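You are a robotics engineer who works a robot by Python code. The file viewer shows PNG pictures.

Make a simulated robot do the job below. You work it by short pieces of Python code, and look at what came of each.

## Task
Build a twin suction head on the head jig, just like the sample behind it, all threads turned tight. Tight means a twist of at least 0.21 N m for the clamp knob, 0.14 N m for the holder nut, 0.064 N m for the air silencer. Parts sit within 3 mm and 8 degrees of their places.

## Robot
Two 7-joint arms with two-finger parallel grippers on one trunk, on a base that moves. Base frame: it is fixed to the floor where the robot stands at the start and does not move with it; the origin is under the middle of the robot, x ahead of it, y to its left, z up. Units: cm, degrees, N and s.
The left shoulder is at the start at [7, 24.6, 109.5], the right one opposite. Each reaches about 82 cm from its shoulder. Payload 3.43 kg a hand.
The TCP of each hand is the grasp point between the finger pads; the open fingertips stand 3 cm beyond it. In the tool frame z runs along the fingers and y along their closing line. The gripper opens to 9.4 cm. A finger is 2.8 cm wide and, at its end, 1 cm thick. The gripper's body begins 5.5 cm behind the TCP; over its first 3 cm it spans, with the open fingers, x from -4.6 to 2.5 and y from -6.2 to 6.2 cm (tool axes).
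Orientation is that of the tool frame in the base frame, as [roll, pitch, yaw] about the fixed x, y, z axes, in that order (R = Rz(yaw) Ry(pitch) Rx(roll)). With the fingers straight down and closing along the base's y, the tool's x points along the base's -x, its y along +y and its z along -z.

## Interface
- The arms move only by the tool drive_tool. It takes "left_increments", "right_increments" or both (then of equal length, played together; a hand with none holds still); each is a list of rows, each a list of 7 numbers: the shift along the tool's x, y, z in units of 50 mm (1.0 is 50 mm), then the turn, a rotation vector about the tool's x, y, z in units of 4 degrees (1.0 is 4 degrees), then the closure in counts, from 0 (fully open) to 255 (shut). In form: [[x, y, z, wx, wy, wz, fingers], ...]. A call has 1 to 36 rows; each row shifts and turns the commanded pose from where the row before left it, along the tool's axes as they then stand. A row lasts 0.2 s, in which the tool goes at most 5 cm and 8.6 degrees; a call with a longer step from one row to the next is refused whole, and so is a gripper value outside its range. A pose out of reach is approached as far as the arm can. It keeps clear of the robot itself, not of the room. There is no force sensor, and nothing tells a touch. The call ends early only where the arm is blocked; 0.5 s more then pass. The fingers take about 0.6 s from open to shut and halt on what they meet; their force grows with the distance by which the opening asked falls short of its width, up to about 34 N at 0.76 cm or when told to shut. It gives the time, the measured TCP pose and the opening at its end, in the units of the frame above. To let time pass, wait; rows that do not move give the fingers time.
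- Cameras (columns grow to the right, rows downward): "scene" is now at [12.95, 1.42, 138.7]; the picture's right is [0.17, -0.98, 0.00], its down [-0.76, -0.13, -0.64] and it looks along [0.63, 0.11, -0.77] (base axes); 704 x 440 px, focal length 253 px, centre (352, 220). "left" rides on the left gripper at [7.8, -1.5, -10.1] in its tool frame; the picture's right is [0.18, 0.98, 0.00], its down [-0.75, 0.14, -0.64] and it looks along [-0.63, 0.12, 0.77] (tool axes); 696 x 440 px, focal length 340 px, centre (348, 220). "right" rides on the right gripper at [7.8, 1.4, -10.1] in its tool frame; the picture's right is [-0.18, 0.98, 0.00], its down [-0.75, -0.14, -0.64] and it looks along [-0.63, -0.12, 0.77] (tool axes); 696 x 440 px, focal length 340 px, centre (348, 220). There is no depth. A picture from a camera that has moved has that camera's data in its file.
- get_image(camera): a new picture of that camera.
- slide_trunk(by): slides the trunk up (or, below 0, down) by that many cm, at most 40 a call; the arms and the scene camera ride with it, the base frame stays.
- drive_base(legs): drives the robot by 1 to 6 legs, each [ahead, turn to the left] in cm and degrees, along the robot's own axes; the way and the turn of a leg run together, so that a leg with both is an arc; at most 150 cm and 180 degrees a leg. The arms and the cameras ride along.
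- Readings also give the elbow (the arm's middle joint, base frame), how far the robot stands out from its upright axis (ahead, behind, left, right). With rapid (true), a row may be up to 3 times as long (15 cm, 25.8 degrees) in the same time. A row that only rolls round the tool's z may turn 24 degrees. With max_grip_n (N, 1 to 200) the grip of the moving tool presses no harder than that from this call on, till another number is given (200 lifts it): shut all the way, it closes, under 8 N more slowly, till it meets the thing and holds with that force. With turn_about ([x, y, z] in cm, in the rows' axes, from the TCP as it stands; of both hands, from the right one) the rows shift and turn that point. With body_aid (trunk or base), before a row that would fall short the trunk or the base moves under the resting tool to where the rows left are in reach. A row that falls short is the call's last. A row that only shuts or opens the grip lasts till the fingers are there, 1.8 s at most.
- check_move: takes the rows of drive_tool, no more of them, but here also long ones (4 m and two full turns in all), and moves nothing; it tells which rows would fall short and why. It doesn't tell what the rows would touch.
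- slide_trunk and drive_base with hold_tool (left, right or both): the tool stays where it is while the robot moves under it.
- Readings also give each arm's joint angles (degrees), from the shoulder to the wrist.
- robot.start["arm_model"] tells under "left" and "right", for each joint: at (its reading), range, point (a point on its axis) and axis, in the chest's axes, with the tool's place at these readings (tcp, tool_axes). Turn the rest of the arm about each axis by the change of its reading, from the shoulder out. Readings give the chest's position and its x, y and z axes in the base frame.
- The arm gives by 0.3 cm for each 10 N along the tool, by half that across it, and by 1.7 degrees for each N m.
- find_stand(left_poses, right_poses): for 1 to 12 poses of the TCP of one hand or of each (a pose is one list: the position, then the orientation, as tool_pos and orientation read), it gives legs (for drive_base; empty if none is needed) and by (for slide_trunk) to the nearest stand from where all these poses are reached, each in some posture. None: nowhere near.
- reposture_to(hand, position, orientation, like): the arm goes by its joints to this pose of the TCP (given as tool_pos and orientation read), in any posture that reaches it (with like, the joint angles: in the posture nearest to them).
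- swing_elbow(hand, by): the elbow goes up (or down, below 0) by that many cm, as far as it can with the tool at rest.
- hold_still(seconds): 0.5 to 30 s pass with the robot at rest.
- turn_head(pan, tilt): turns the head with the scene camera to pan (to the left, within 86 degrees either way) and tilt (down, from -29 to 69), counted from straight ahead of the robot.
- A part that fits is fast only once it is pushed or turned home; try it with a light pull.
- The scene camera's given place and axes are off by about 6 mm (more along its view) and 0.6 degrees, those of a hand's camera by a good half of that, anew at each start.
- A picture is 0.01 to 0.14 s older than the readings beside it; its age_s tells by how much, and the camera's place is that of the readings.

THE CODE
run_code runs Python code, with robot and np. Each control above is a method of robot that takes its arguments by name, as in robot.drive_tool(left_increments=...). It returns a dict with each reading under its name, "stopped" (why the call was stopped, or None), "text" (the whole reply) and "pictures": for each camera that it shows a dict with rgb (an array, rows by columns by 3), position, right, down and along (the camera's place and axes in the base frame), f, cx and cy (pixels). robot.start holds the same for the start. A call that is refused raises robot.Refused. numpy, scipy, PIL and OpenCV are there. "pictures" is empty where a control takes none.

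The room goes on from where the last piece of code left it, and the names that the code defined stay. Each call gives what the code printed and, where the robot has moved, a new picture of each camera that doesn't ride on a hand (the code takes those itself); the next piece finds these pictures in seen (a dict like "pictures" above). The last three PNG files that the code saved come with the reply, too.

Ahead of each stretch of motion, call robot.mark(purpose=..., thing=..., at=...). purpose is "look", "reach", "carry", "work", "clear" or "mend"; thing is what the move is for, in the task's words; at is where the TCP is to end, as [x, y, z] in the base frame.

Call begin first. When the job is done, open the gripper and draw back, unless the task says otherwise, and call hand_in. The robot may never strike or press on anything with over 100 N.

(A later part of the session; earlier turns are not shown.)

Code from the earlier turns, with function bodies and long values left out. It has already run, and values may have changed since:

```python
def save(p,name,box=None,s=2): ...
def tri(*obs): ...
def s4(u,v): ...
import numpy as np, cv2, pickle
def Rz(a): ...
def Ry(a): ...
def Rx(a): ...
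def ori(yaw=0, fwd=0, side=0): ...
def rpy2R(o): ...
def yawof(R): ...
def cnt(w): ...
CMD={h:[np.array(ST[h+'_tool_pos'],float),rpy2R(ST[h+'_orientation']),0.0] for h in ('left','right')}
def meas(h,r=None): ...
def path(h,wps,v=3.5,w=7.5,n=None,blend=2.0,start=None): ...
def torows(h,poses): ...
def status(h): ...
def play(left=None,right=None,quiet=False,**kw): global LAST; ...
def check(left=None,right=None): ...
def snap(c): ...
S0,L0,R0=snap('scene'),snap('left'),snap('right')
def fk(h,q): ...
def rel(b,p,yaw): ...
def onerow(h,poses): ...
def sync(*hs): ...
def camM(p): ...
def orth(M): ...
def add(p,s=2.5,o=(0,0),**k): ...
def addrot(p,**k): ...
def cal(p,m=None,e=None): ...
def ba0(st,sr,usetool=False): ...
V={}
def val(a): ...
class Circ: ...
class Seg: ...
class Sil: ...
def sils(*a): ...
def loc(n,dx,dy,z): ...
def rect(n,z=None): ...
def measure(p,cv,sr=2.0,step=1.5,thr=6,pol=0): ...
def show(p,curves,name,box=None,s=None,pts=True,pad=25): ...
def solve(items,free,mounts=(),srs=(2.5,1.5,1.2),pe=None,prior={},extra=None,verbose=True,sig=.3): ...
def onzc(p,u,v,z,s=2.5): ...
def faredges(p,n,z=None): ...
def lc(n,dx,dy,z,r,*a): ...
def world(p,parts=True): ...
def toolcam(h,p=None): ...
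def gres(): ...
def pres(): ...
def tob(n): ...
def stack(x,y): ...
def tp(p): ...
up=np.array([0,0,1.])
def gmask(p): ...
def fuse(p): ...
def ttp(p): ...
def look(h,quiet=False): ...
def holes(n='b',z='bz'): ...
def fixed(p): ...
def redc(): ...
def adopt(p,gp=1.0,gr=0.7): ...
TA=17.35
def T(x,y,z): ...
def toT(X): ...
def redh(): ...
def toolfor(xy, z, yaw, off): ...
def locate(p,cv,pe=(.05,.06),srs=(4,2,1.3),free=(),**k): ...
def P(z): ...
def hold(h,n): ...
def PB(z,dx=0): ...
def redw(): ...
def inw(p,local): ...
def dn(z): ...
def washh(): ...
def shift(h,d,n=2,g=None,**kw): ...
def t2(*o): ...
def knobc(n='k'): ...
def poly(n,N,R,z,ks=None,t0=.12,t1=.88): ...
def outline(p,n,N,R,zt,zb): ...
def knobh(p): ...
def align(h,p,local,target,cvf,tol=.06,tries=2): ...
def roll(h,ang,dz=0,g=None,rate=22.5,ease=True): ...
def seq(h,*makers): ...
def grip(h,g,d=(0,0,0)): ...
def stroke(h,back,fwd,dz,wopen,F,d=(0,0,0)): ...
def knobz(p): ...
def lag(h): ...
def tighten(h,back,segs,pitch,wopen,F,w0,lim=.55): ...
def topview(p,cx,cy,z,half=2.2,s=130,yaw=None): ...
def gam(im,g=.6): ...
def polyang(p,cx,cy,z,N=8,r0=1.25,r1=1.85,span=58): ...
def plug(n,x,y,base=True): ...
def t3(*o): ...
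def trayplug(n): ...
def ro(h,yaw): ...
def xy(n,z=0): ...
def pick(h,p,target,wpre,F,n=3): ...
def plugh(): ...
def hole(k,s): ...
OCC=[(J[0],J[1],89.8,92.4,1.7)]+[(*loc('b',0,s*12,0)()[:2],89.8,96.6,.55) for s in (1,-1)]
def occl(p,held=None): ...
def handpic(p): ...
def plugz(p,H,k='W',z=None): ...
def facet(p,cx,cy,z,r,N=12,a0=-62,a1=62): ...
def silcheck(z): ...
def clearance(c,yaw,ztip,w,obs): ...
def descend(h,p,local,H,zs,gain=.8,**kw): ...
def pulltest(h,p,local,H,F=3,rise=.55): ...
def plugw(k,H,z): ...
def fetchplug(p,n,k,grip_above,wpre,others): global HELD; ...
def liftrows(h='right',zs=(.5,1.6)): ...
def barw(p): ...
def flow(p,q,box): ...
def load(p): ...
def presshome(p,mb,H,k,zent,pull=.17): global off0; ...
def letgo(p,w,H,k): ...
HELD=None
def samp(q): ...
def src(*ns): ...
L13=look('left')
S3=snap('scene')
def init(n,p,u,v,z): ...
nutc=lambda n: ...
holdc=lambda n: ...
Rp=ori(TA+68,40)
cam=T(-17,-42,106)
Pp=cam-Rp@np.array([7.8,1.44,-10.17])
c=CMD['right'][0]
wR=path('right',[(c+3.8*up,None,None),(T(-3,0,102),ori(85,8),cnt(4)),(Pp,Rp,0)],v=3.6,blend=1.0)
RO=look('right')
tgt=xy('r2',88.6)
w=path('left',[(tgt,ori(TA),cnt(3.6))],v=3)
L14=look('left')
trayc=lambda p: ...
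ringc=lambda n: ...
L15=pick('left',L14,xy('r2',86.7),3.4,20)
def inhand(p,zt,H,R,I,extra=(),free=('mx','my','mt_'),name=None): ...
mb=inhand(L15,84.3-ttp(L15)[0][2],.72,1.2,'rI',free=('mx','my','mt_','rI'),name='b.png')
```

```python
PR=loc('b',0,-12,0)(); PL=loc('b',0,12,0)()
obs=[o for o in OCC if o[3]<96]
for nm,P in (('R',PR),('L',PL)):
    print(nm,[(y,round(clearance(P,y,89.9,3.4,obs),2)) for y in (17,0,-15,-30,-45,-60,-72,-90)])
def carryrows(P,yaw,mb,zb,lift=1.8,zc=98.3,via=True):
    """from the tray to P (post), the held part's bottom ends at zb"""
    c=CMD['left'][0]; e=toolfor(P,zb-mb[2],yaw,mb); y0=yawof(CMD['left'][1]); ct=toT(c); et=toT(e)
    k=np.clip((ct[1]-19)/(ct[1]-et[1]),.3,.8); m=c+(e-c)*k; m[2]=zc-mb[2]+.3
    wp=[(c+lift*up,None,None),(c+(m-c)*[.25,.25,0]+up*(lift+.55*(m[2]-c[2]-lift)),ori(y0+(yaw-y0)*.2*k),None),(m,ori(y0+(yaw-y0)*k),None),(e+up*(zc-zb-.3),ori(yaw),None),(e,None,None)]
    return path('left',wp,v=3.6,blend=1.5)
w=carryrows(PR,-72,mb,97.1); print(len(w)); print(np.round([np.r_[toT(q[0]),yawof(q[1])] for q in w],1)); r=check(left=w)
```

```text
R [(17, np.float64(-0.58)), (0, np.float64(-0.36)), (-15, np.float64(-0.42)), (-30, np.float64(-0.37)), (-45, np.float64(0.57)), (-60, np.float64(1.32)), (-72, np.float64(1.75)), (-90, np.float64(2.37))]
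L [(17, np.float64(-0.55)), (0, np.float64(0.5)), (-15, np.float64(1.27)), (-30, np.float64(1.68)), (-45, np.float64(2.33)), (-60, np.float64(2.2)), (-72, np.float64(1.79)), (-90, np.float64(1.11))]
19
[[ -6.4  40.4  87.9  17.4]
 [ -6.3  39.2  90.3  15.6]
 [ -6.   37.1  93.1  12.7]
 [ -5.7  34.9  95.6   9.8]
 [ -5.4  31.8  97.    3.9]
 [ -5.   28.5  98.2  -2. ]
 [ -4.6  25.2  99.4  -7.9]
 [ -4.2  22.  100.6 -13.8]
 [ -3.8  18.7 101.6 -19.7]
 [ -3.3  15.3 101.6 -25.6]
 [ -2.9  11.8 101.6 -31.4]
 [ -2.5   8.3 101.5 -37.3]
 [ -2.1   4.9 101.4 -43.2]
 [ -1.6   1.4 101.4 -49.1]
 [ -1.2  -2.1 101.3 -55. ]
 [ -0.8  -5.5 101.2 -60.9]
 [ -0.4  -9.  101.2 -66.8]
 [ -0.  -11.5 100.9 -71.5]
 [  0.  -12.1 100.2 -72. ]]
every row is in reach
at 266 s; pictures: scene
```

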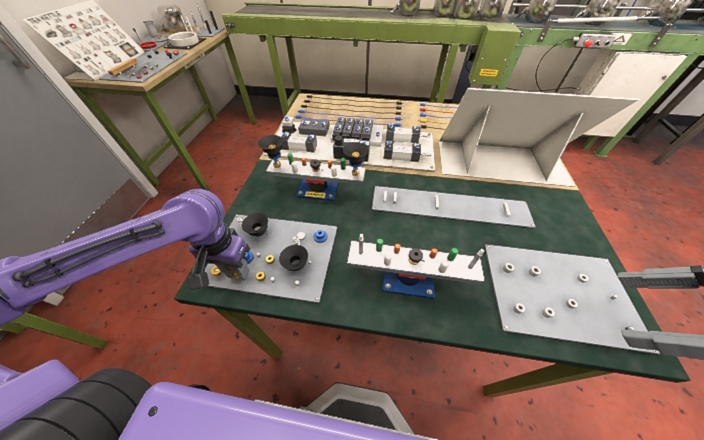

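```python
def carry(P,yaw,mb,zb,thing,zend,zs=(.5,1.6),lift=1.6,zc=98.3):
    global HELD
    w=seq('left',lambda:liftrows('left',zs),lambda:carryrows(P,yaw,mb,zb,lift=lift,zc=zc))
    robot.mark(purpose='carry',thing=thing,at=[float(P[0]),float(P[1]),float(zend-mb[2])])
    play(left=w); return look('left')
L16=carry(PR,-72,mb,97.1,'brass ring',89.8)
HELD=(mb[2],mb[2]+.72,1.2)
mb2=inhand(L16,mb[2]+.72,.72,1.2,.585); print(mb,mb2)
locate(L16,barw(L16))
print('to go',PR-inw(L16,mb2))
RO1=look('right',True); locate(RO1,rect('b')+faredges(RO1,'bt','rtz'),pe=(.08,.1))
V.update(Px=PR[0],Py=PR[1])
postc=lambda z0=90.2,z1=95.3:sils('Px','Py',z0,z1,'pr')+[Circ('Px','Py',89.8,'pr',-70,70)]
save(L16,'a.png',s=2.5); show(L16,postc(),'b.png',pad=60); show(RO1,postc(),'c.png',pad=50);
```

```text
left t=270.7 pos [ 58.67  -6.15 100.12] yaw -71.9 err [-0.12  0.   -0.08] rot [-0.07 -0.44  0.1 ] w 2.26 j [111.6, -19.1, 81.5, 57.2, -30.8, -106.9, 20.3]
left #123 tool [ 58.67  -6.15 100.14] yaw -71.89 tilt [-0.04 -0.43] | minus cmd [-0.13  0.   -0.06] cam-reading [-0.   -0.    0.04]
n 119 med 0.30 | mx=-0.076(0.018) my=-0.018(0.008) mt_=-2.365(0.030)
[-0.06 -0.02 -3.1 ] [-0.08 -0.02 -3.09]
n 84 med 0.21 | 
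e [ 0.07 -0.04  0.02 -0.02 -0.01 -0.02] sd [0.2  0.19 0.26 0.52 0.53 0.55] tool [ 58.73  -6.19 100.16]
to go [  0.04   0.03 -97.08]
n 207 med 0.12 | 
e [ 0.03  0.12  0.04 -0.01  0.07 -0.05] sd [0.51 0.57 0.45 0.38 0.39 0.6 ] tool [ 53.85 -27.4  103.15]
b.png box (274, 229, 414, 400) s 5.848
c.png box (297, 210, 412, 362) s 6.579
at 271 s; pictures: scene, a.png, b.png, c.png
```

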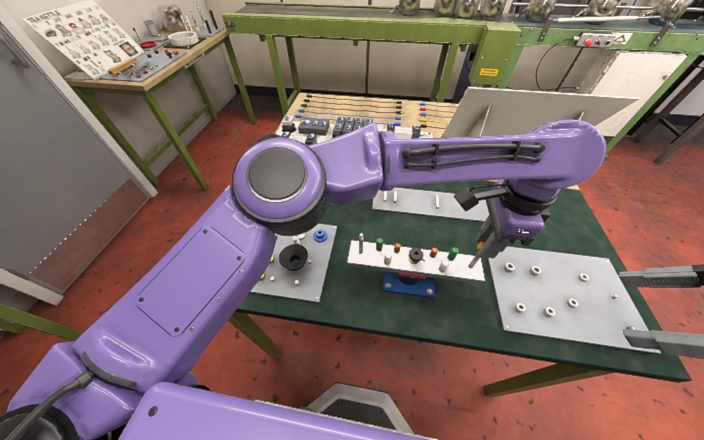

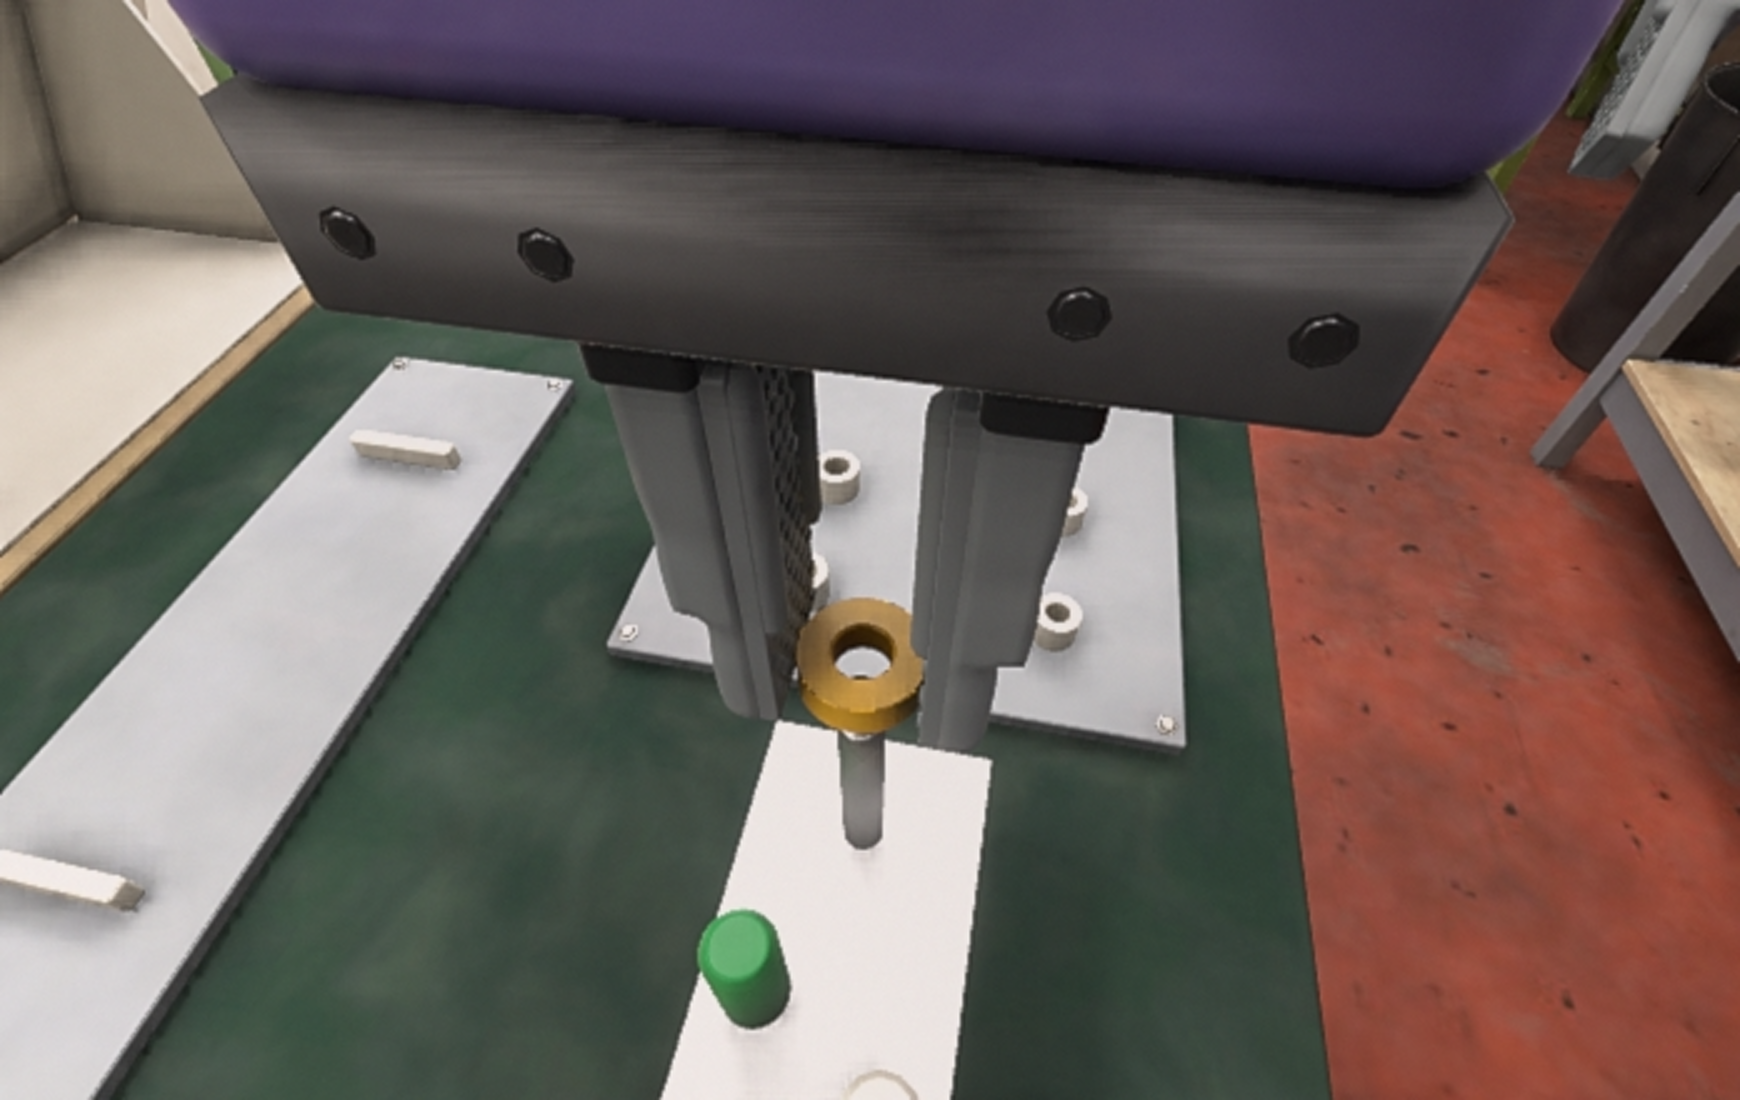

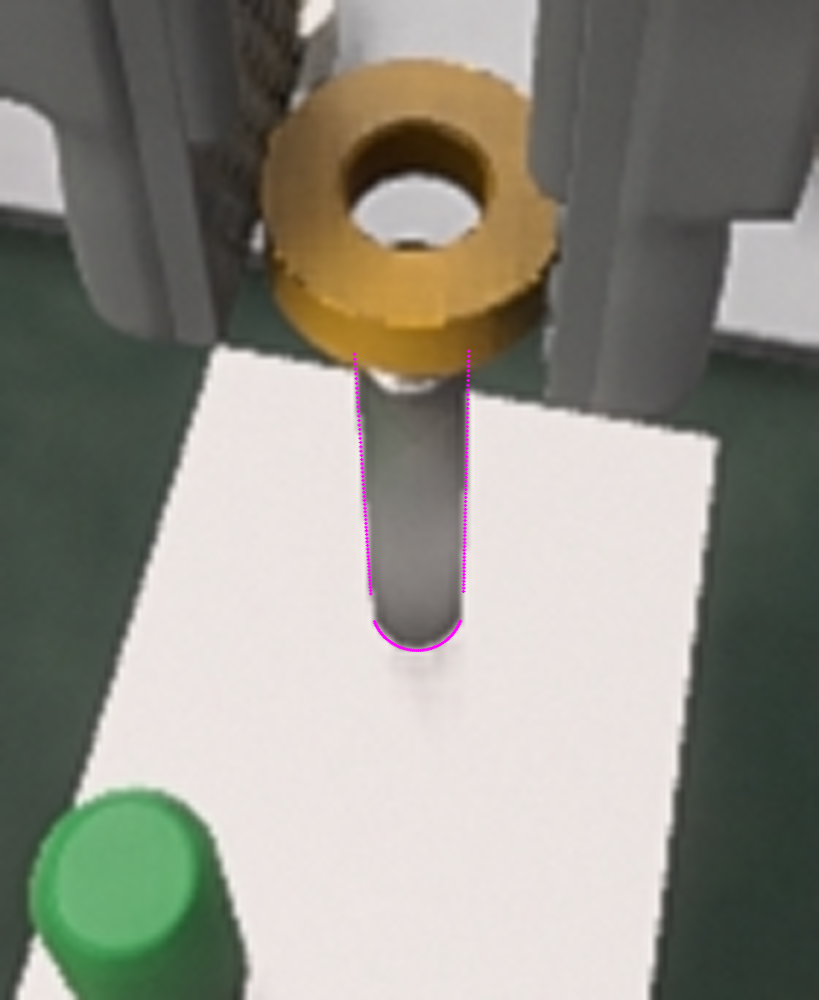

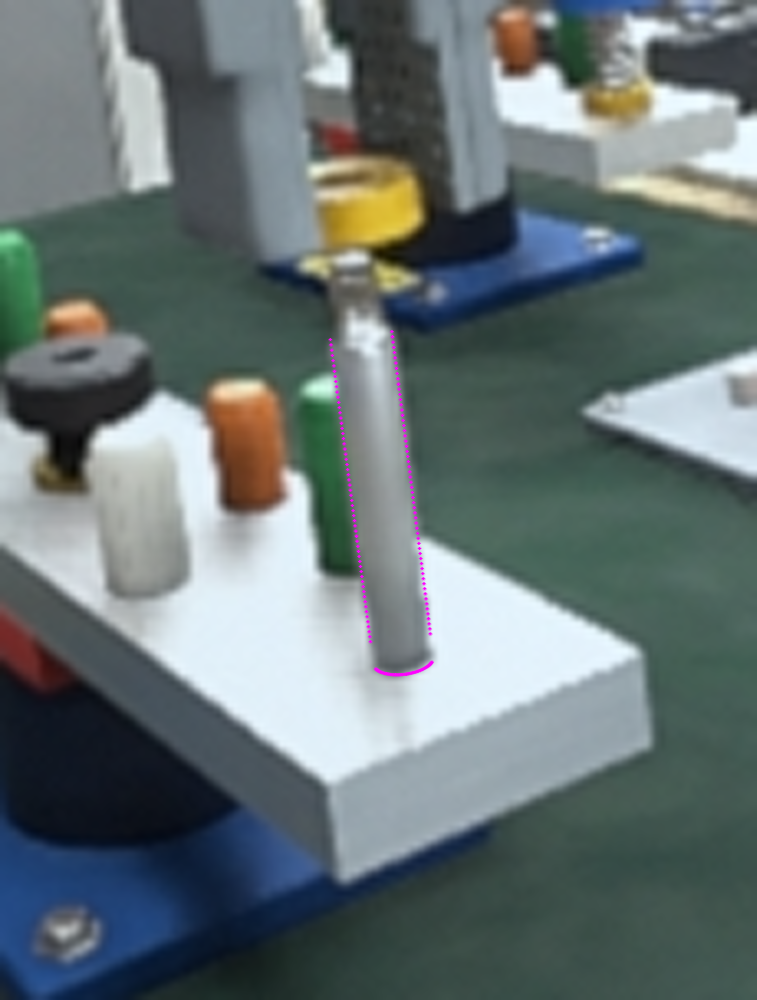

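```python
solve([(L16,c) for c in postc(90.2,94)]+[(RO1,c) for c in postc(90.2,95)],['Px','Py','pr'],srs=(1.5,1.2)); print(PR, V['Px']-PR[0],V['Py']-PR[1])
mb=mb2; off0=ttp(L16)[0]-CMD['left'][0]
L17=descend('left',L16,mb,PR,(96.8,96.4,96.0,95.6,95.2,94.8),gain=.8); d=load(L17)
if d[2]<.25:
    L18=descend('left',L17,mb,PR,(94.0,92.8,91.6,90.6,90.1,89.8,89.7),gain=.5); d=load(L18)
    print(inhand(L18,mb[2]+.72,.72,1.2,.585))
    save(L18,'a.png',s=2.5); RO2=look('right',True); save(RO2,'b.png',box=(260,180,440,360),s=5)
```

```text
n 62 med 0.17 | Px=58.756(0.012) Py=-6.043(0.037) pr=0.501(0.010)
[58.76 -6.1   0.  ] 0.00044189623135082456 0.05558056863246286
e [ 0.02 -0.09  0.07 -0.07  0.01 -0.03] sd [0.19 0.18 0.27 0.55 0.54 0.54] tool [58.83 -6.22 97.95]
aim 94.8 is 94.87 off [ 0.05 -0.06] w 2.26
   load N [ 4. -3.  2.]
e [ 0.06 -0.09  0.04 -0.04 -0.03  0.01] sd [0.11 0.13 0.19 0.57 0.54 0.58] tool [58.84 -6.16 92.93]
aim 89.7 is 89.84 off [ 0.07 -0.  ] w 2.26
   load N [ 7. -1.  7.]
n 105 med 0.18 | mx=-0.055(0.018) my=-0.014(0.007) mt_=-2.408(0.030)
[-0.05 -0.01 -3.13]
at 274 s; pictures: scene, a.png, b.png
```

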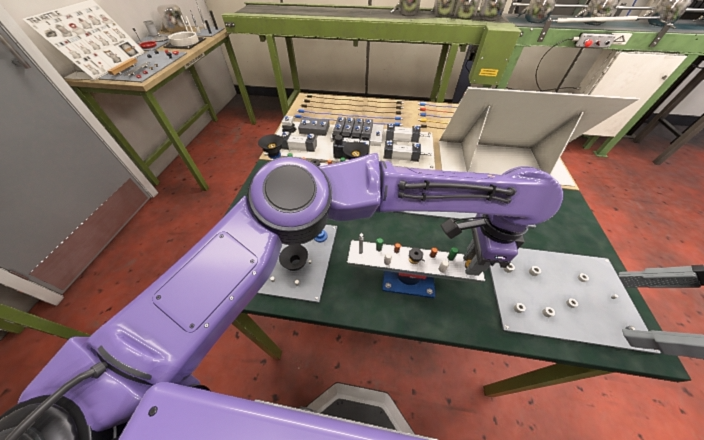

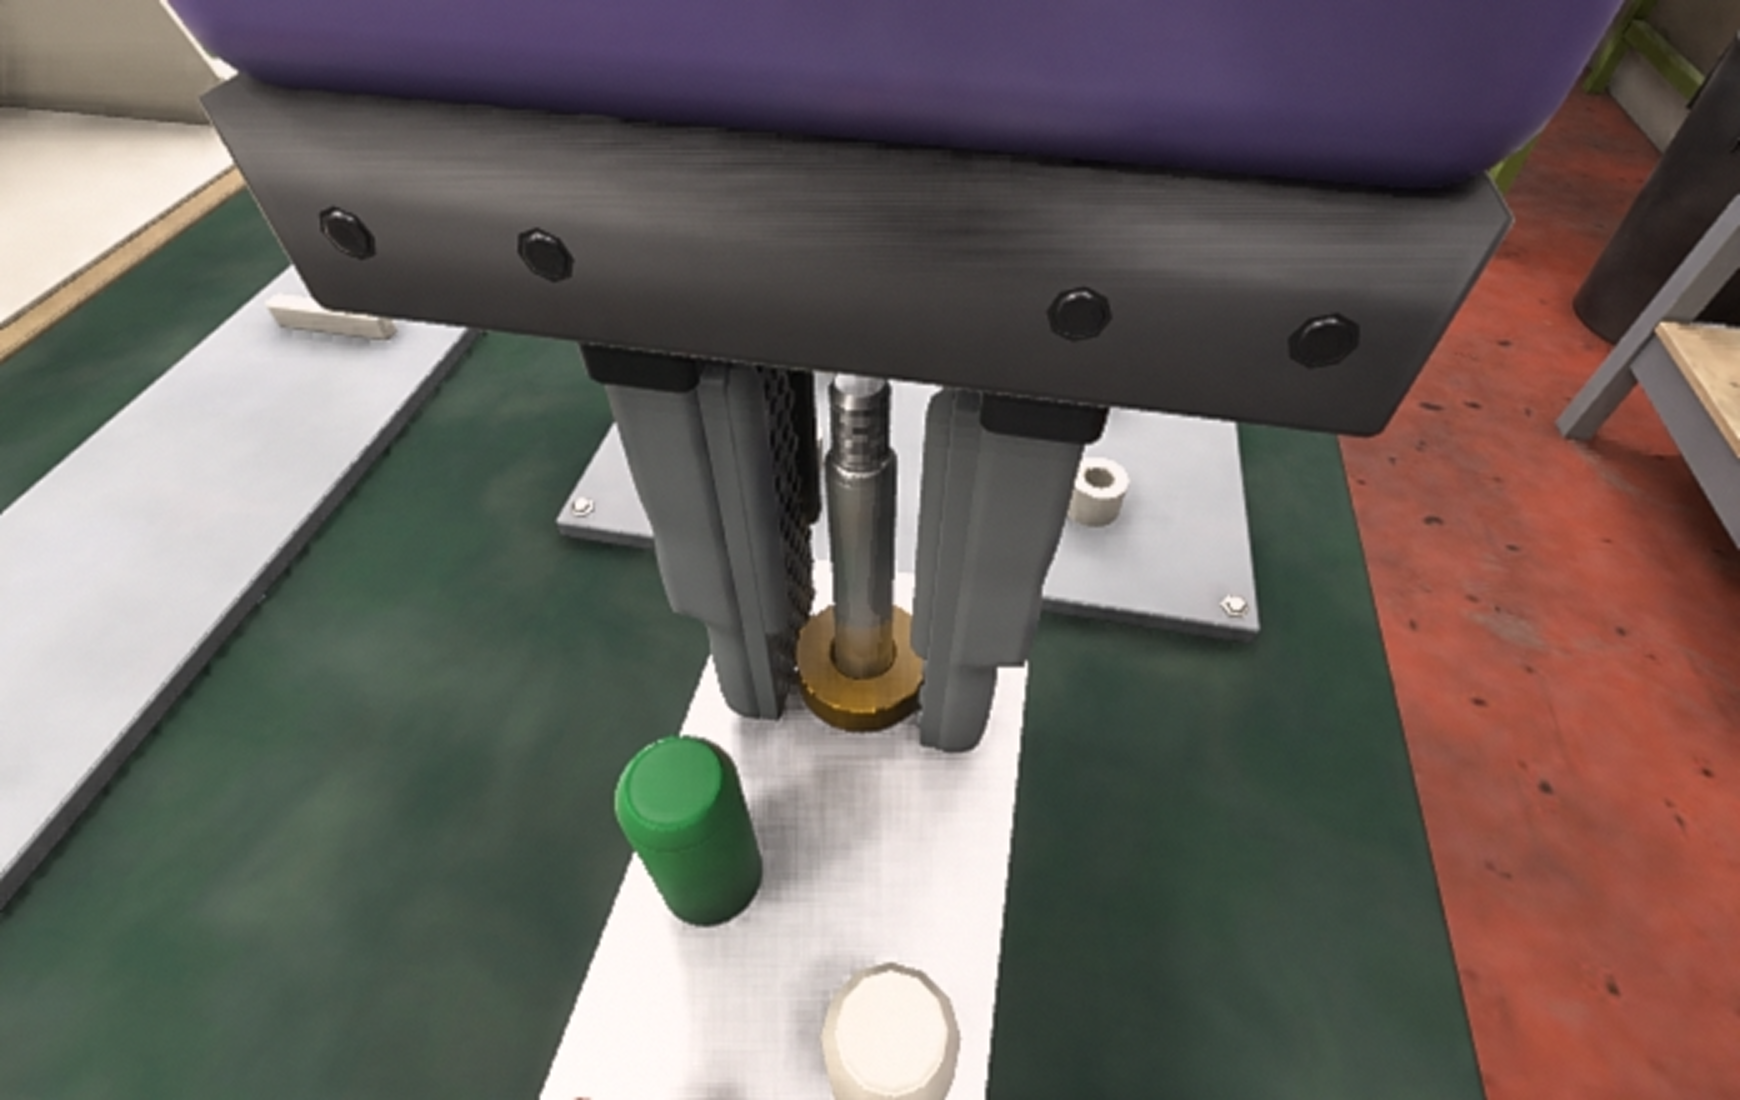

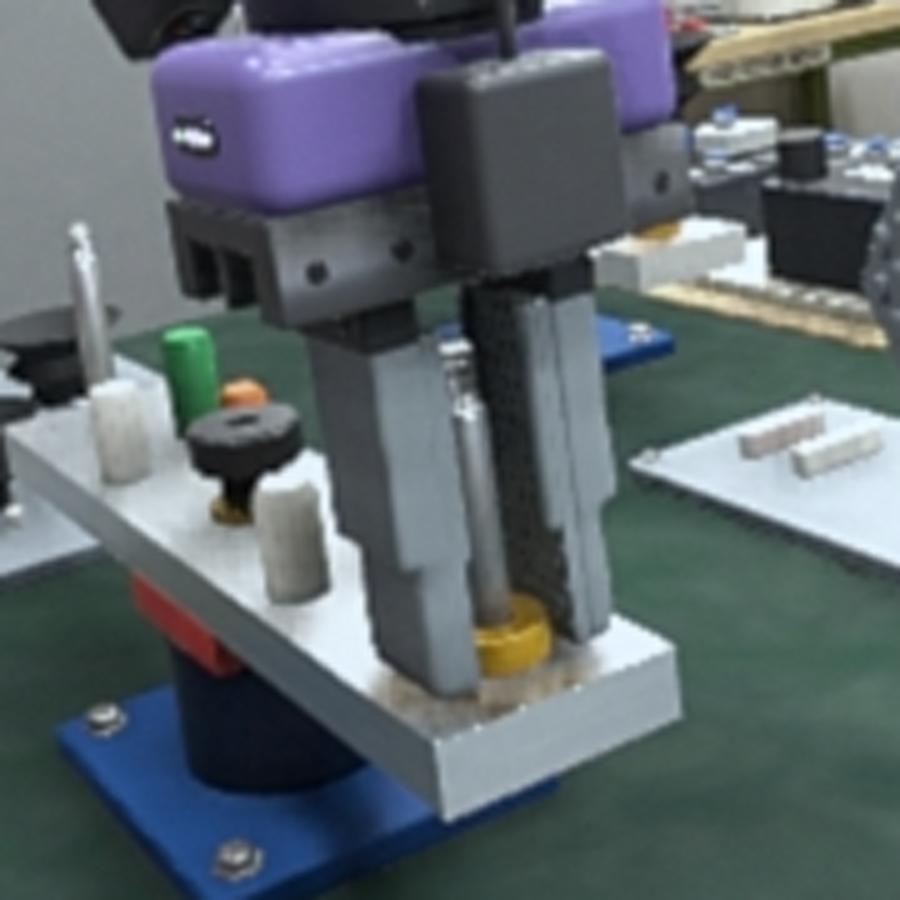

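```python
def backrows(tgt,yaw,wopen,zc=101.4,drop=3.0):
    """from above a post to tgt (TCP) on the tray, the last part straight down"""
    c=CMD['left'][0]; y0=yawof(CMD['left'][1]); ct=toT(c); et=toT(tgt)
    k=np.clip((18.5-ct[1])/(et[1]-ct[1]),.2,.75); m=c+(tgt-c)*k; m[2]=zc
    top=tgt+drop*up; m2=top+(m-top)*[.22,.22,.5]
    return path('left',[(m,ori(y0+(yaw-y0)*k),None),(m2,ori(yaw-(yaw-y0)*.15*(1-k)),cnt(wopen)),(top,ori(yaw),None),(tgt,None,None)],v=3.6,blend=1.3)
def release(wopen,ztop,thing):
    c=CMD['left'][0]; e=np.r_[c[:2],ztop]
    robot.mark(purpose='clear',thing=thing,at=[float(x) for x in e])
    w=seq('left',lambda:grip('left',cnt(wopen),(0,0,.1)),lambda:path('left',[(e,None,None)],v=3.6))
    play(left=w,quiet=True)
release(3.6,101.0,'brass ring')
tgt=xy('r1',86.72)
w=seq('left',lambda:backrows(tgt,TA,3.6),lambda:hold('left',1))
print(np.round([np.r_[toT(q[0]),yawof(q[1])] for q in w],1))
robot.mark(purpose='reach',thing='brass ring',at=[float(x) for x in tgt])
play(left=w)
L19=look('left'); locate(L19,trayc(L19)+holdc('h1')+nutc('n1')+nutc('n2')); print('to go',tgt-ttp(L19)[0])
save(L19,'a.png',s=2.5); RO3=look('right',True); save(RO3,'b.png',box=(260,180,440,360),s=5)
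```

```text
[[ -0.1 -10.8 101.  -70.1]
 [ -0.4  -8.  101.1 -65.8]
 [ -0.8  -4.5 101.1 -60.4]
 [ -1.2  -1.  101.1 -55. ]
 [ -1.6   2.5 101.2 -49.6]
 [ -2.    6.  101.2 -44.2]
 [ -2.4   9.5 101.3 -38.8]
 [ -2.8  13.1 101.3 -33.4]
 [ -3.2  16.6 101.4 -28. ]
 [ -3.6  20.  101.  -22.5]
 [ -3.9  23.4 100.1 -16.9]
 [ -4.3  26.8  99.2 -11.2]
 [ -4.7  30.2  98.2  -5.5]
 [ -5.1  33.6  97.3   0.2]
 [ -5.5  36.9  96.4   5.8]
 [ -5.8  40.2  95.2  11.2]
 [ -6.1  42.8  92.9  13.9]
 [ -6.4  45.3  90.4  16.6]
 [ -6.5  46.1  88.   17.4]
 [ -6.5  46.1  86.7  17.4]
 [ -6.5  46.1  86.7  17.4]]
left t=280.4 pos [35.37 47.48 86.82] yaw 17.1 err [0.14 0.07 0.1 ] rot [-0.01 -0.32 -0.25] w 3.56 j [137.2, 102.9, 39.3, 129.1, -63.0, -112.9, 68.3]
left #128 tool [35.35 47.48 86.7 ] yaw 17.16 tilt [ 0.01 -0.36] | minus cmd [ 0.11  0.08 -0.02] cam-reading [-0.05  0.01 -0.24]
n 282 med 0.31 | 
e [-0.06  0.01  0.01  0.    0.06 -0.02] sd [0.1  0.18 0.11 0.51 0.32 0.43] tool [35.27 47.49 86.71]
to go [-0.04 -0.09  0.01]
at 280 s; pictures: scene, a.png, b.png
```

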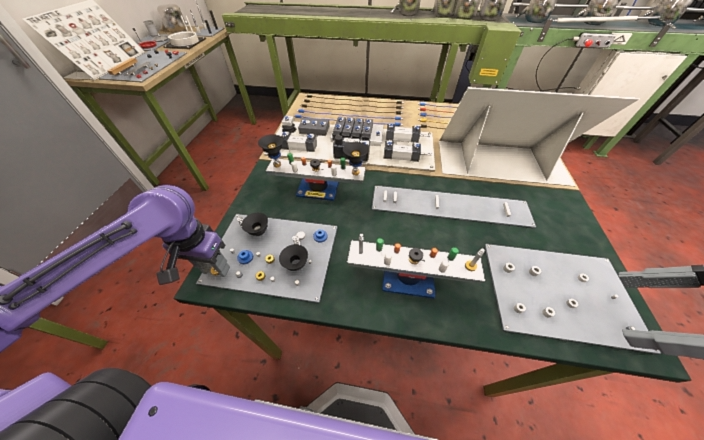

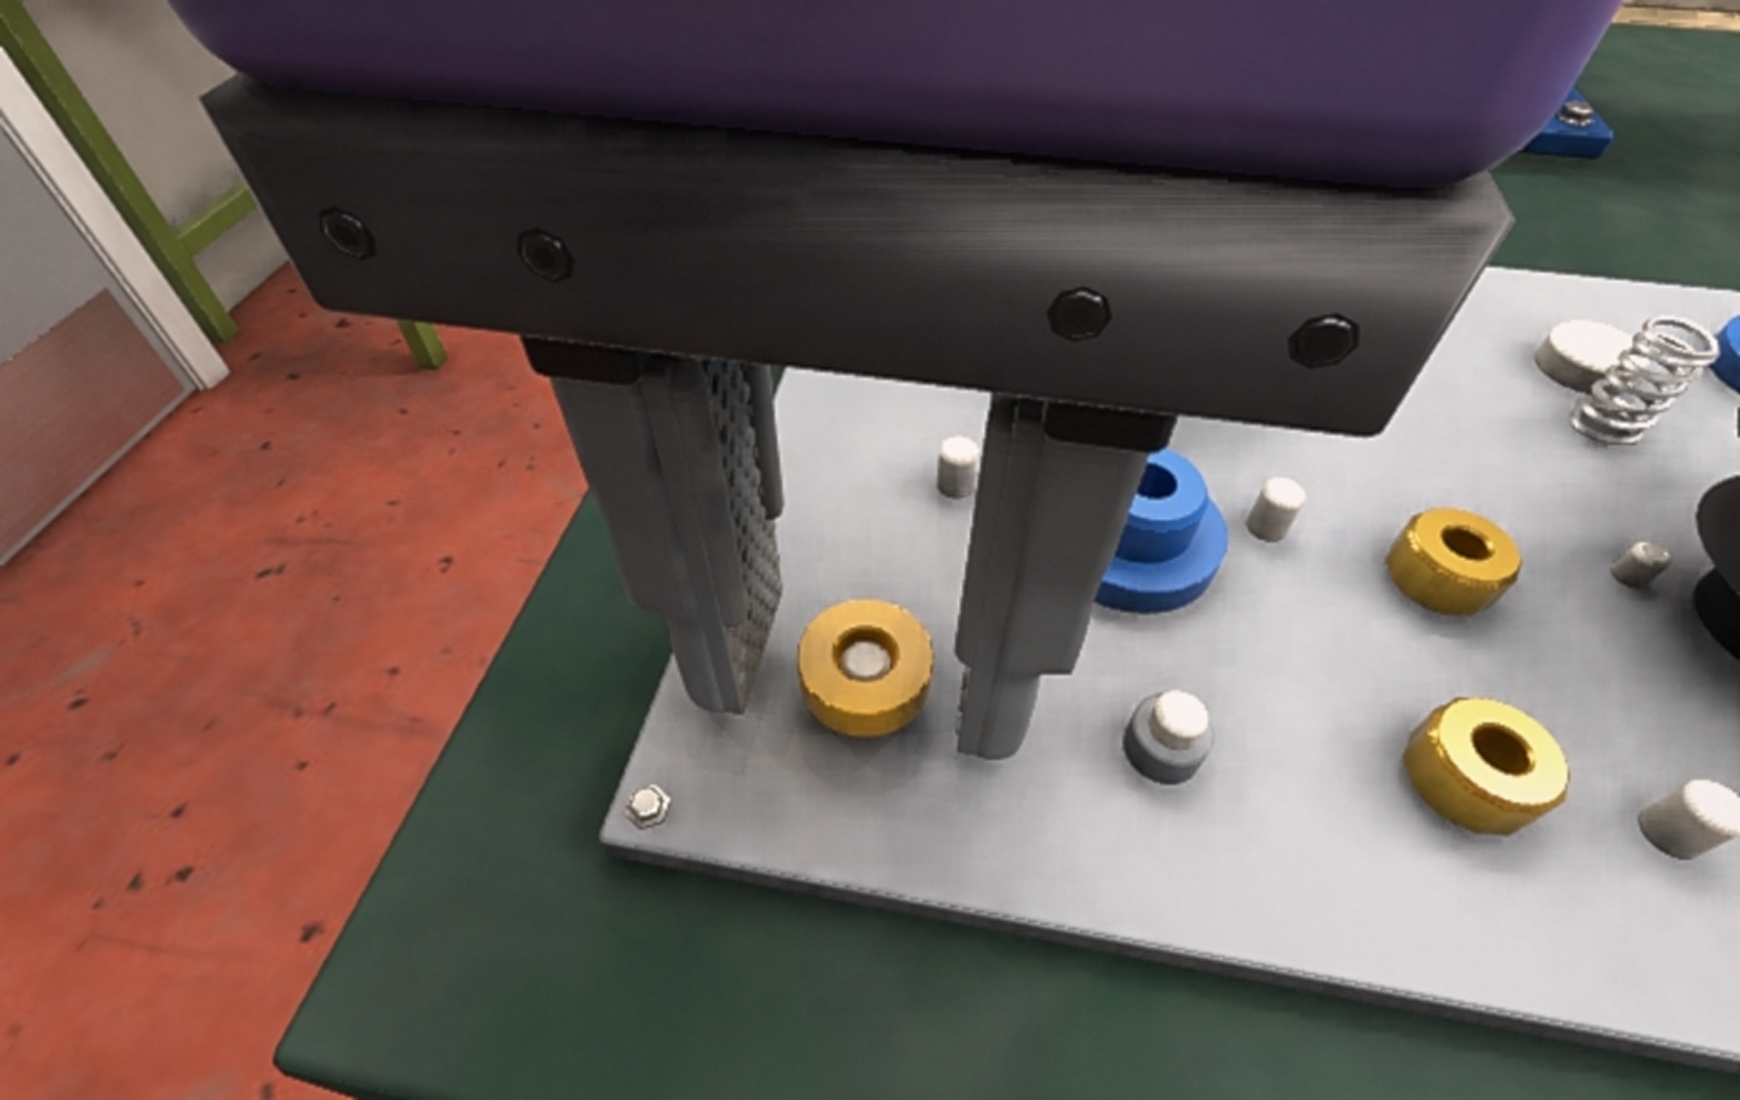

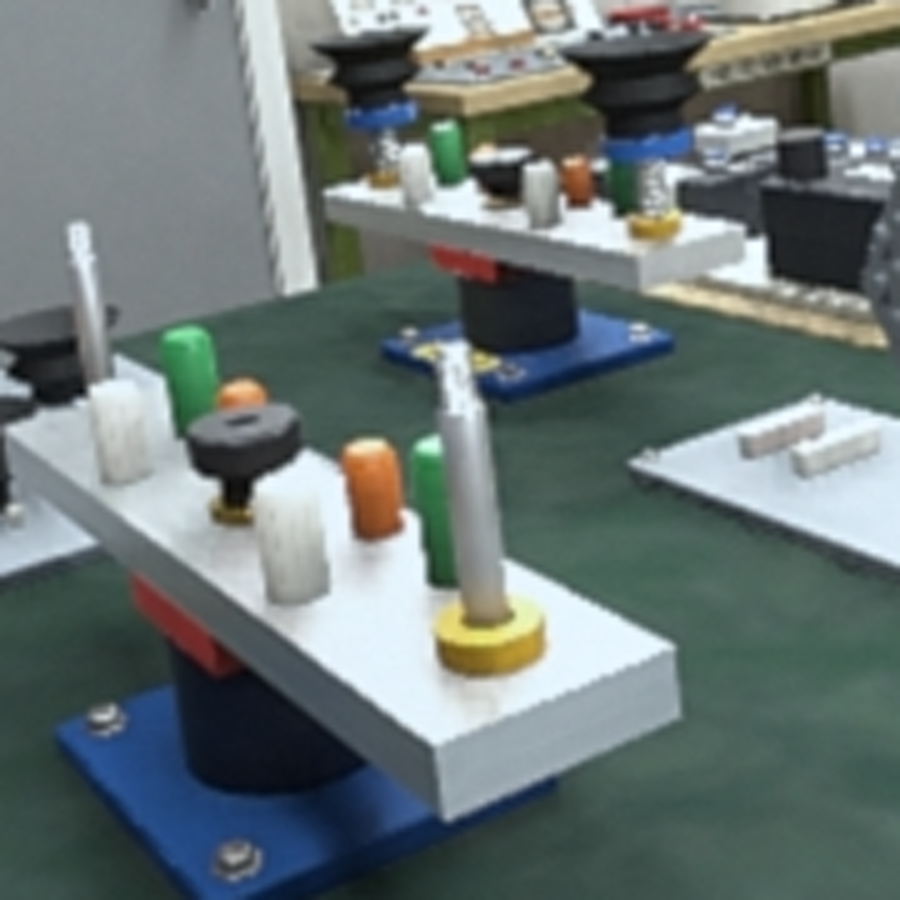

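```python
play(left=grip('left',255,(tgt-ttp(L19)[0])*[1,1,0]),max_grip_n=20)
L20=look('left'); locate(L20,trayc(L20)+holdc('h1')+nutc('n1')+nutc('n2'))
mb=inhand(L20,84.3-ttp(L20)[0][2],.72,1.2,.585); print(mb)
assert 2.1<L20['w']<2.45
L21=carry(PL,-45,mb,97.1,'brass ring',89.8)
HELD=(mb[2],mb[2]+.72,1.2)
mb2=inhand(L21,mb[2]+.72,.72,1.2,.585); print(mb,mb2); mb=mb2
locate(L21,barw(L21))
print('to go',PL-inw(L21,mb))
RO4=look('right',True); locate(RO4,rect('b')+faredges(RO4,'bt','rtz'),pe=(.08,.1))
V.update(Px=PL[0],Py=PL[1])
solve([(L21,c) for c in postc(90.2,94)]+[(RO4,c) for c in postc(93,95)[:2]],['Px','Py','pr'],srs=(1.5,1.2)); print(V['Px']-PL[0],V['Py']-PL[1])
save(L21,'a.png',s=2.5); show(L21,postc(),'b.png',pad=60); show(RO4,postc(),'c.png',pad=50);
```

```text
left t=281.3 pos [35.31 47.31 86.72] yaw 17.3 err [ 0.12 -0.01 -0.  ] rot [-0.04 -0.22 -0.05] w 2.27 j [137.0, 103.1, 39.5, 129.5, -63.1, -113.0, 68.9]
left #130 tool [35.28 47.36 86.66] yaw 17.37 tilt [-0.   -0.29] | minus cmd [ 0.09  0.04 -0.06] cam-reading [-0.05  0.1  -0.11]
n 330 med 0.29 | 
e [-0.11 -0.01  0.   -0.01  0.02 -0.03] sd [0.1  0.18 0.1  0.47 0.31 0.43] tool [35.17 47.34 86.66]
n 123 med 0.25 | mx=-0.034(0.018) my=-0.017(0.008) mt_=-2.337(0.029)
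[-0.03 -0.02 -3.06]
left t=285.1 pos [ 51.67  16.71 100.16] yaw -45.0 err [ 0.01 -0.09  0.  ] rot [ 0.   -0.14  0.  ] w 2.27 j [123.3, 27.4, 70.9, 106.6, -33.5, -95.8, 39.4]
left #131 tool [ 51.66  16.78 100.2 ] yaw -45.03 tilt [-0.02 -0.21] | minus cmd [ 0.   -0.03  0.05] cam-reading [-0.02  0.13  0.09]
n 128 med 0.24 | mx=-0.022(0.018) my=-0.029(0.008) mt_=-2.339(0.029)
[-0.03 -0.02 -3.06] [-0.02 -0.03 -3.06]
n 134 med 0.10 | 
e [ 0.   -0.03 -0.04 -0.    0.01  0.01] sd [0.22 0.19 0.26 0.48 0.54 0.41] tool [ 51.66  16.74 100.16]
to go [ -0.02   0.08 -97.1 ]
n 207 med 0.12 | 
e [ 0.01  0.08 -0.   -0.05  0.09 -0.01] sd [0.5  0.56 0.45 0.38 0.38 0.6 ] tool [ 53.83 -27.4  103.18]
n 10 med 0.12 | Px=51.574(0.044) Py=16.797(10.000) pr=0.400(0.074)
-0.046039733948255446 -0.018662264041747534
b.png box (277, 229, 413, 399) s 5.882
c.png box (223, 181, 333, 314) s 7.519
at 285 s; pictures: scene, a.png, b.png, c.png
```

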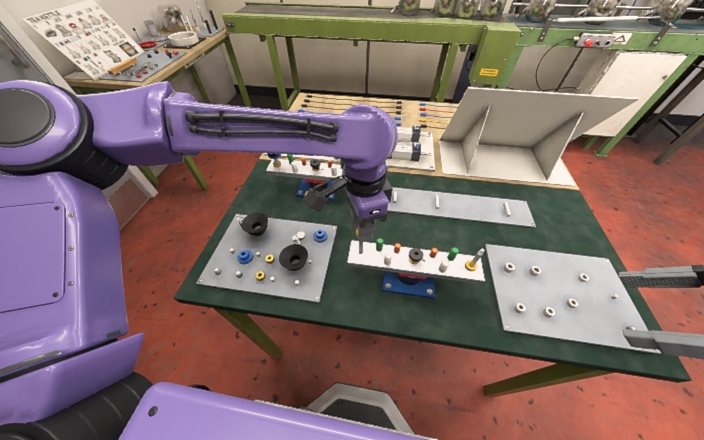

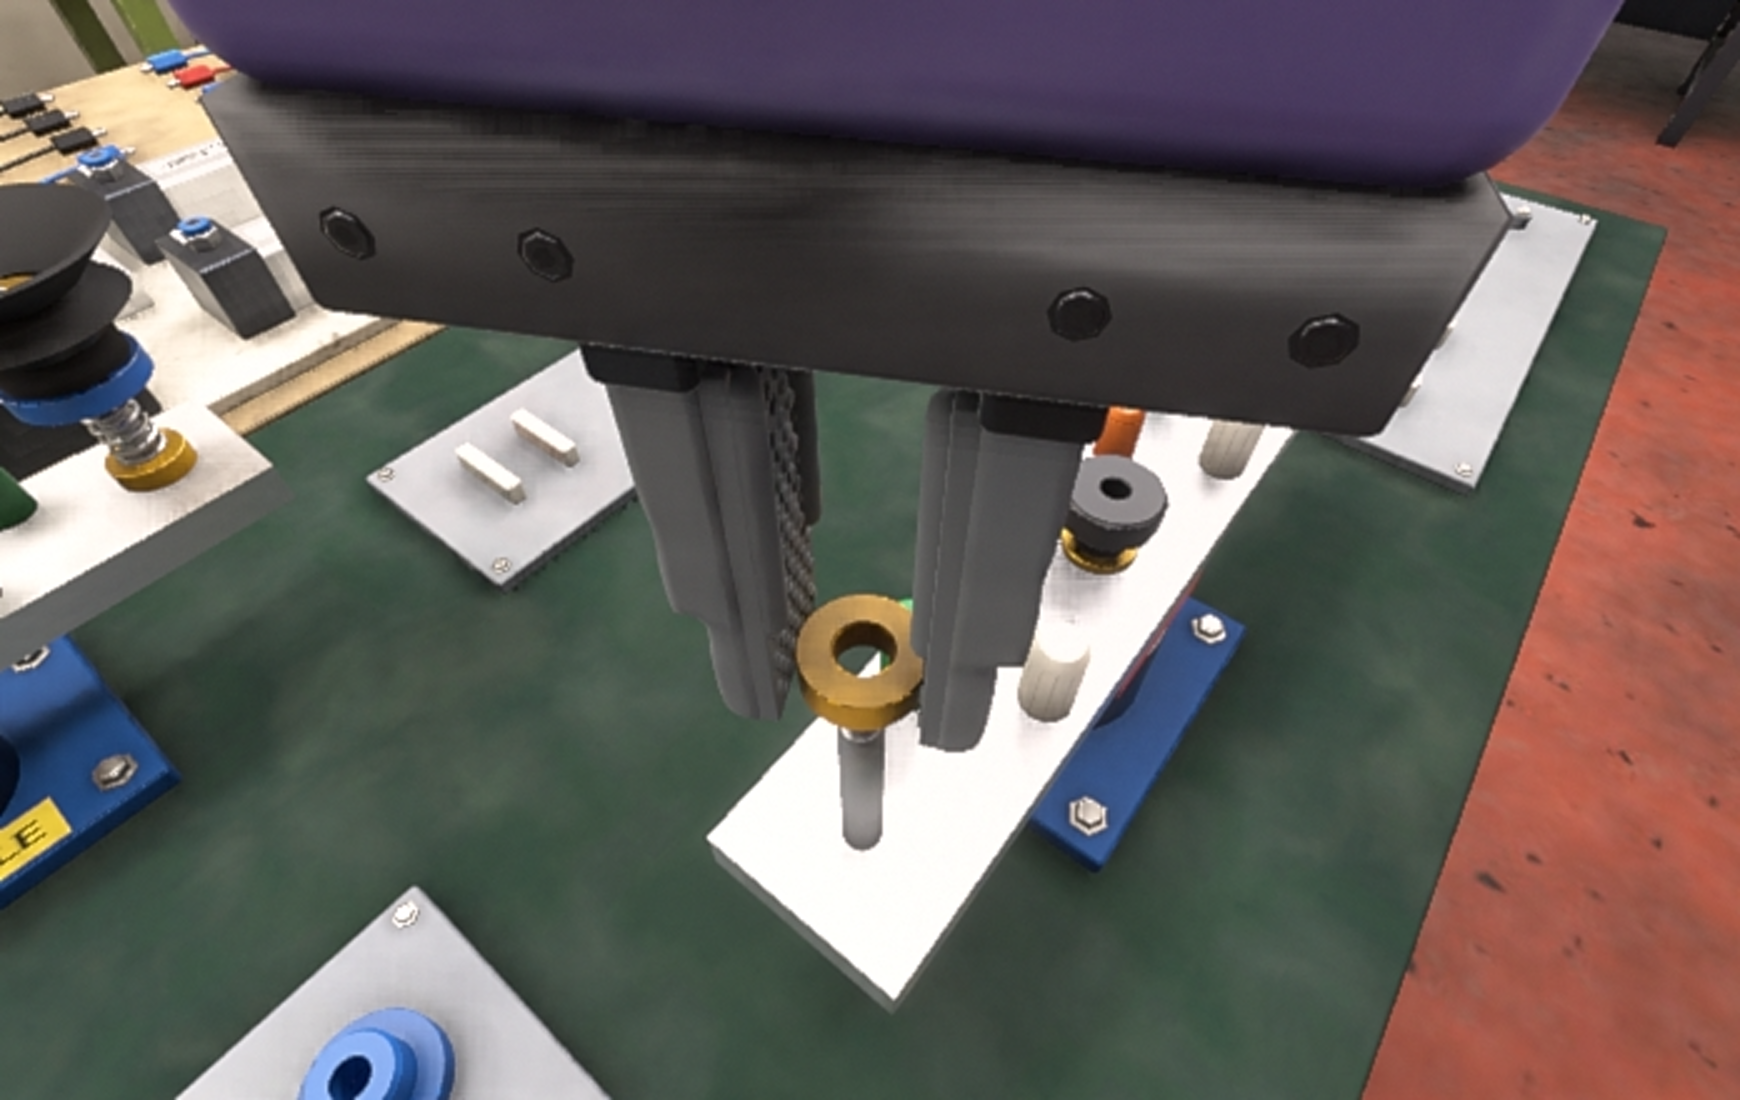

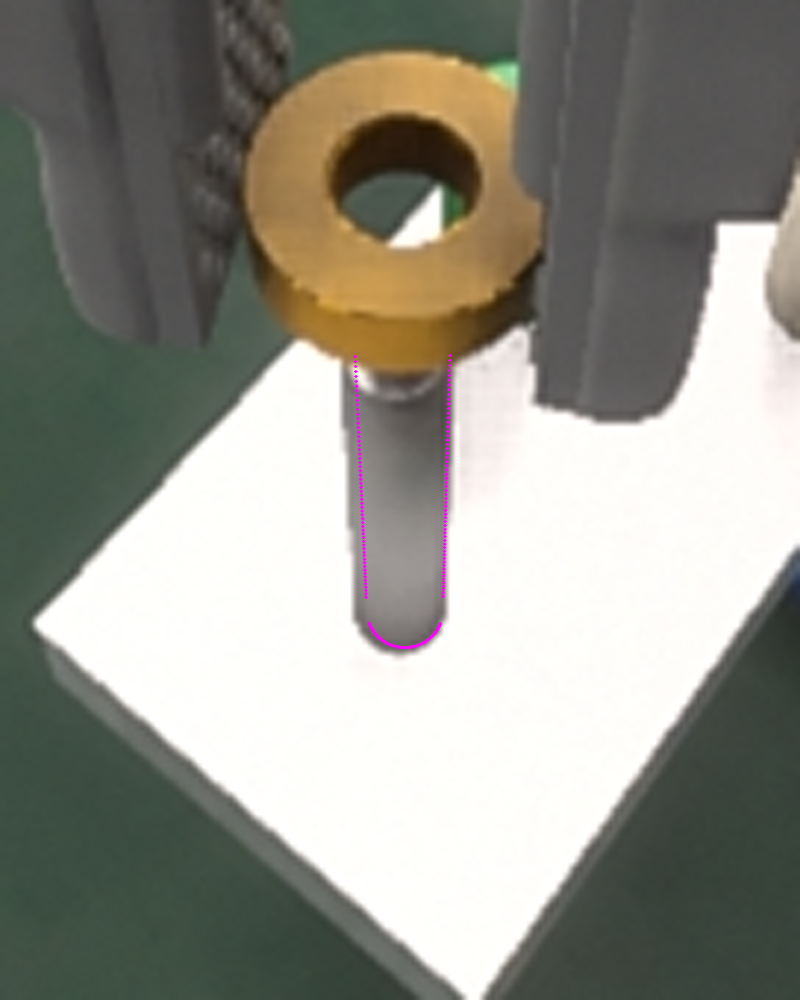

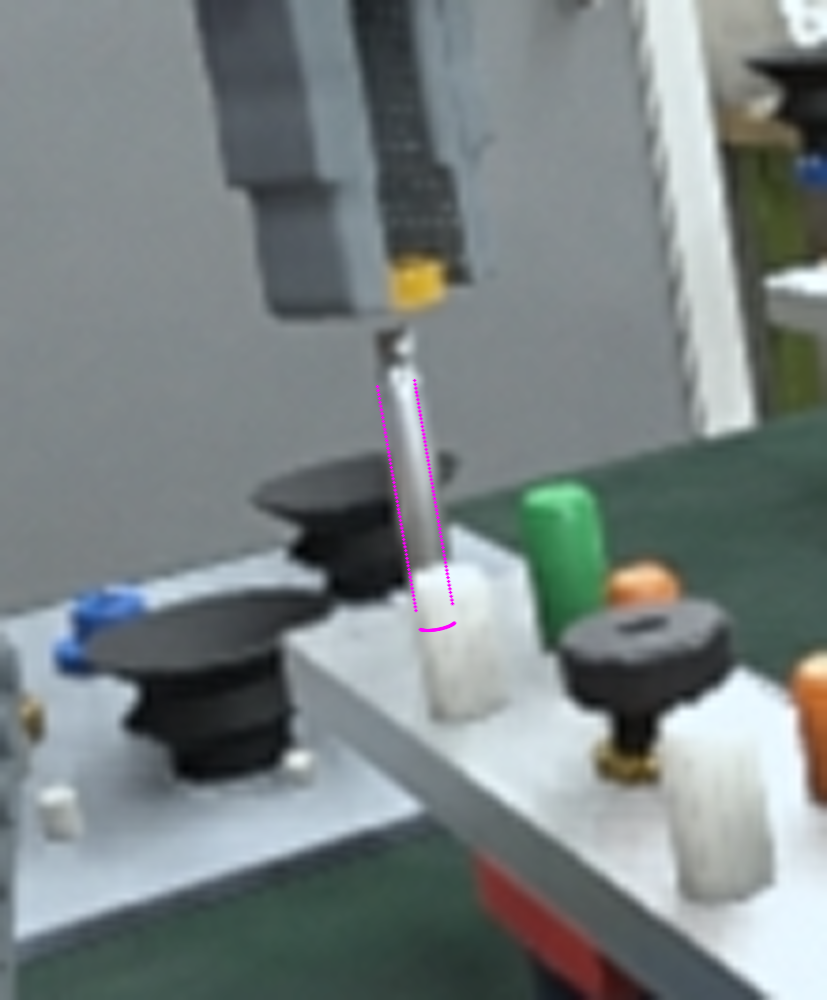

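```python
def unm(p):
    q=dict(p); keep=list(OCC); OCC[:]=[]; occl(q,HELD if p['cam']=='left' else None); OCC[:]=keep; return q
V.update(Px=PL[0],Py=PL[1],pr=.49)
solve([(unm(L21),c) for c in postc(90.2,94)],['Px','Py','pr'],srs=(1.5,1.2)); print(V['Px']-PL[0],V['Py']-PL[1])
V.update(Px=PR[0],Py=PR[1],pr=.49)
solve([(unm(L16),c) for c in postc(90.2,94)]+[(RO1,c) for c in postc(90.2,95)],['Px','Py','pr'],srs=(1.5,1.2)); print(V['Px']-PR[0],V['Py']-PR[1])
off0=ttp(L21)[0]-CMD['left'][0]
L22=descend('left',L21,mb,PL,(96.8,96.4,96.0,95.6,95.2,94.8),gain=.8); d=load(L22)
if d[2]<.25:
    L23=descend('left',L22,mb,PL,(94.0,92.8,91.6,90.6,90.1,89.8,89.72),gain=.5); d=load(L23)
    print(inhand(L23,mb[2]+.72,.72,1.2,.585))
    save(L23,'a.png',s=2.5)
save(L19,'b.png',box=(590,100,696,200),s=9)
```

```text
n 50 med 0.17 | Px=51.614(0.011) Py=16.824(0.008) pr=0.484(0.006)
-0.006006465452273346 0.008696326651666197
n 116 med 0.25 | Px=58.759(0.006) Py=-6.109(0.009) pr=0.480(0.005)
0.003626071933979347 -0.00982032850678305
e [ 0.03 -0.    0.01 -0.   -0.02  0.01] sd [0.23 0.21 0.49 0.56 0.56 0.47] tool [51.6  16.8  97.93]
aim 94.8 is 94.88 off [-0.04 -0.02] w 2.27
   load N [-3. -1.  2.]
e [ 0.05 -0.07  0.03 -0.03 -0.02  0.  ] sd [0.21 0.19 0.47 0.58 0.57 0.49] tool [51.58 16.83 92.84]
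aim 89.72 is 89.79 off [-0.07  0.01] w 2.29
   load N [-6.  1.  5.]
n 98 med 0.22 | mx=0.038(0.018) my=-0.010(0.007) mt_=-2.334(0.030)
[ 0.04 -0.01 -3.05]
at 288 s; pictures: scene, a.png, b.png
```

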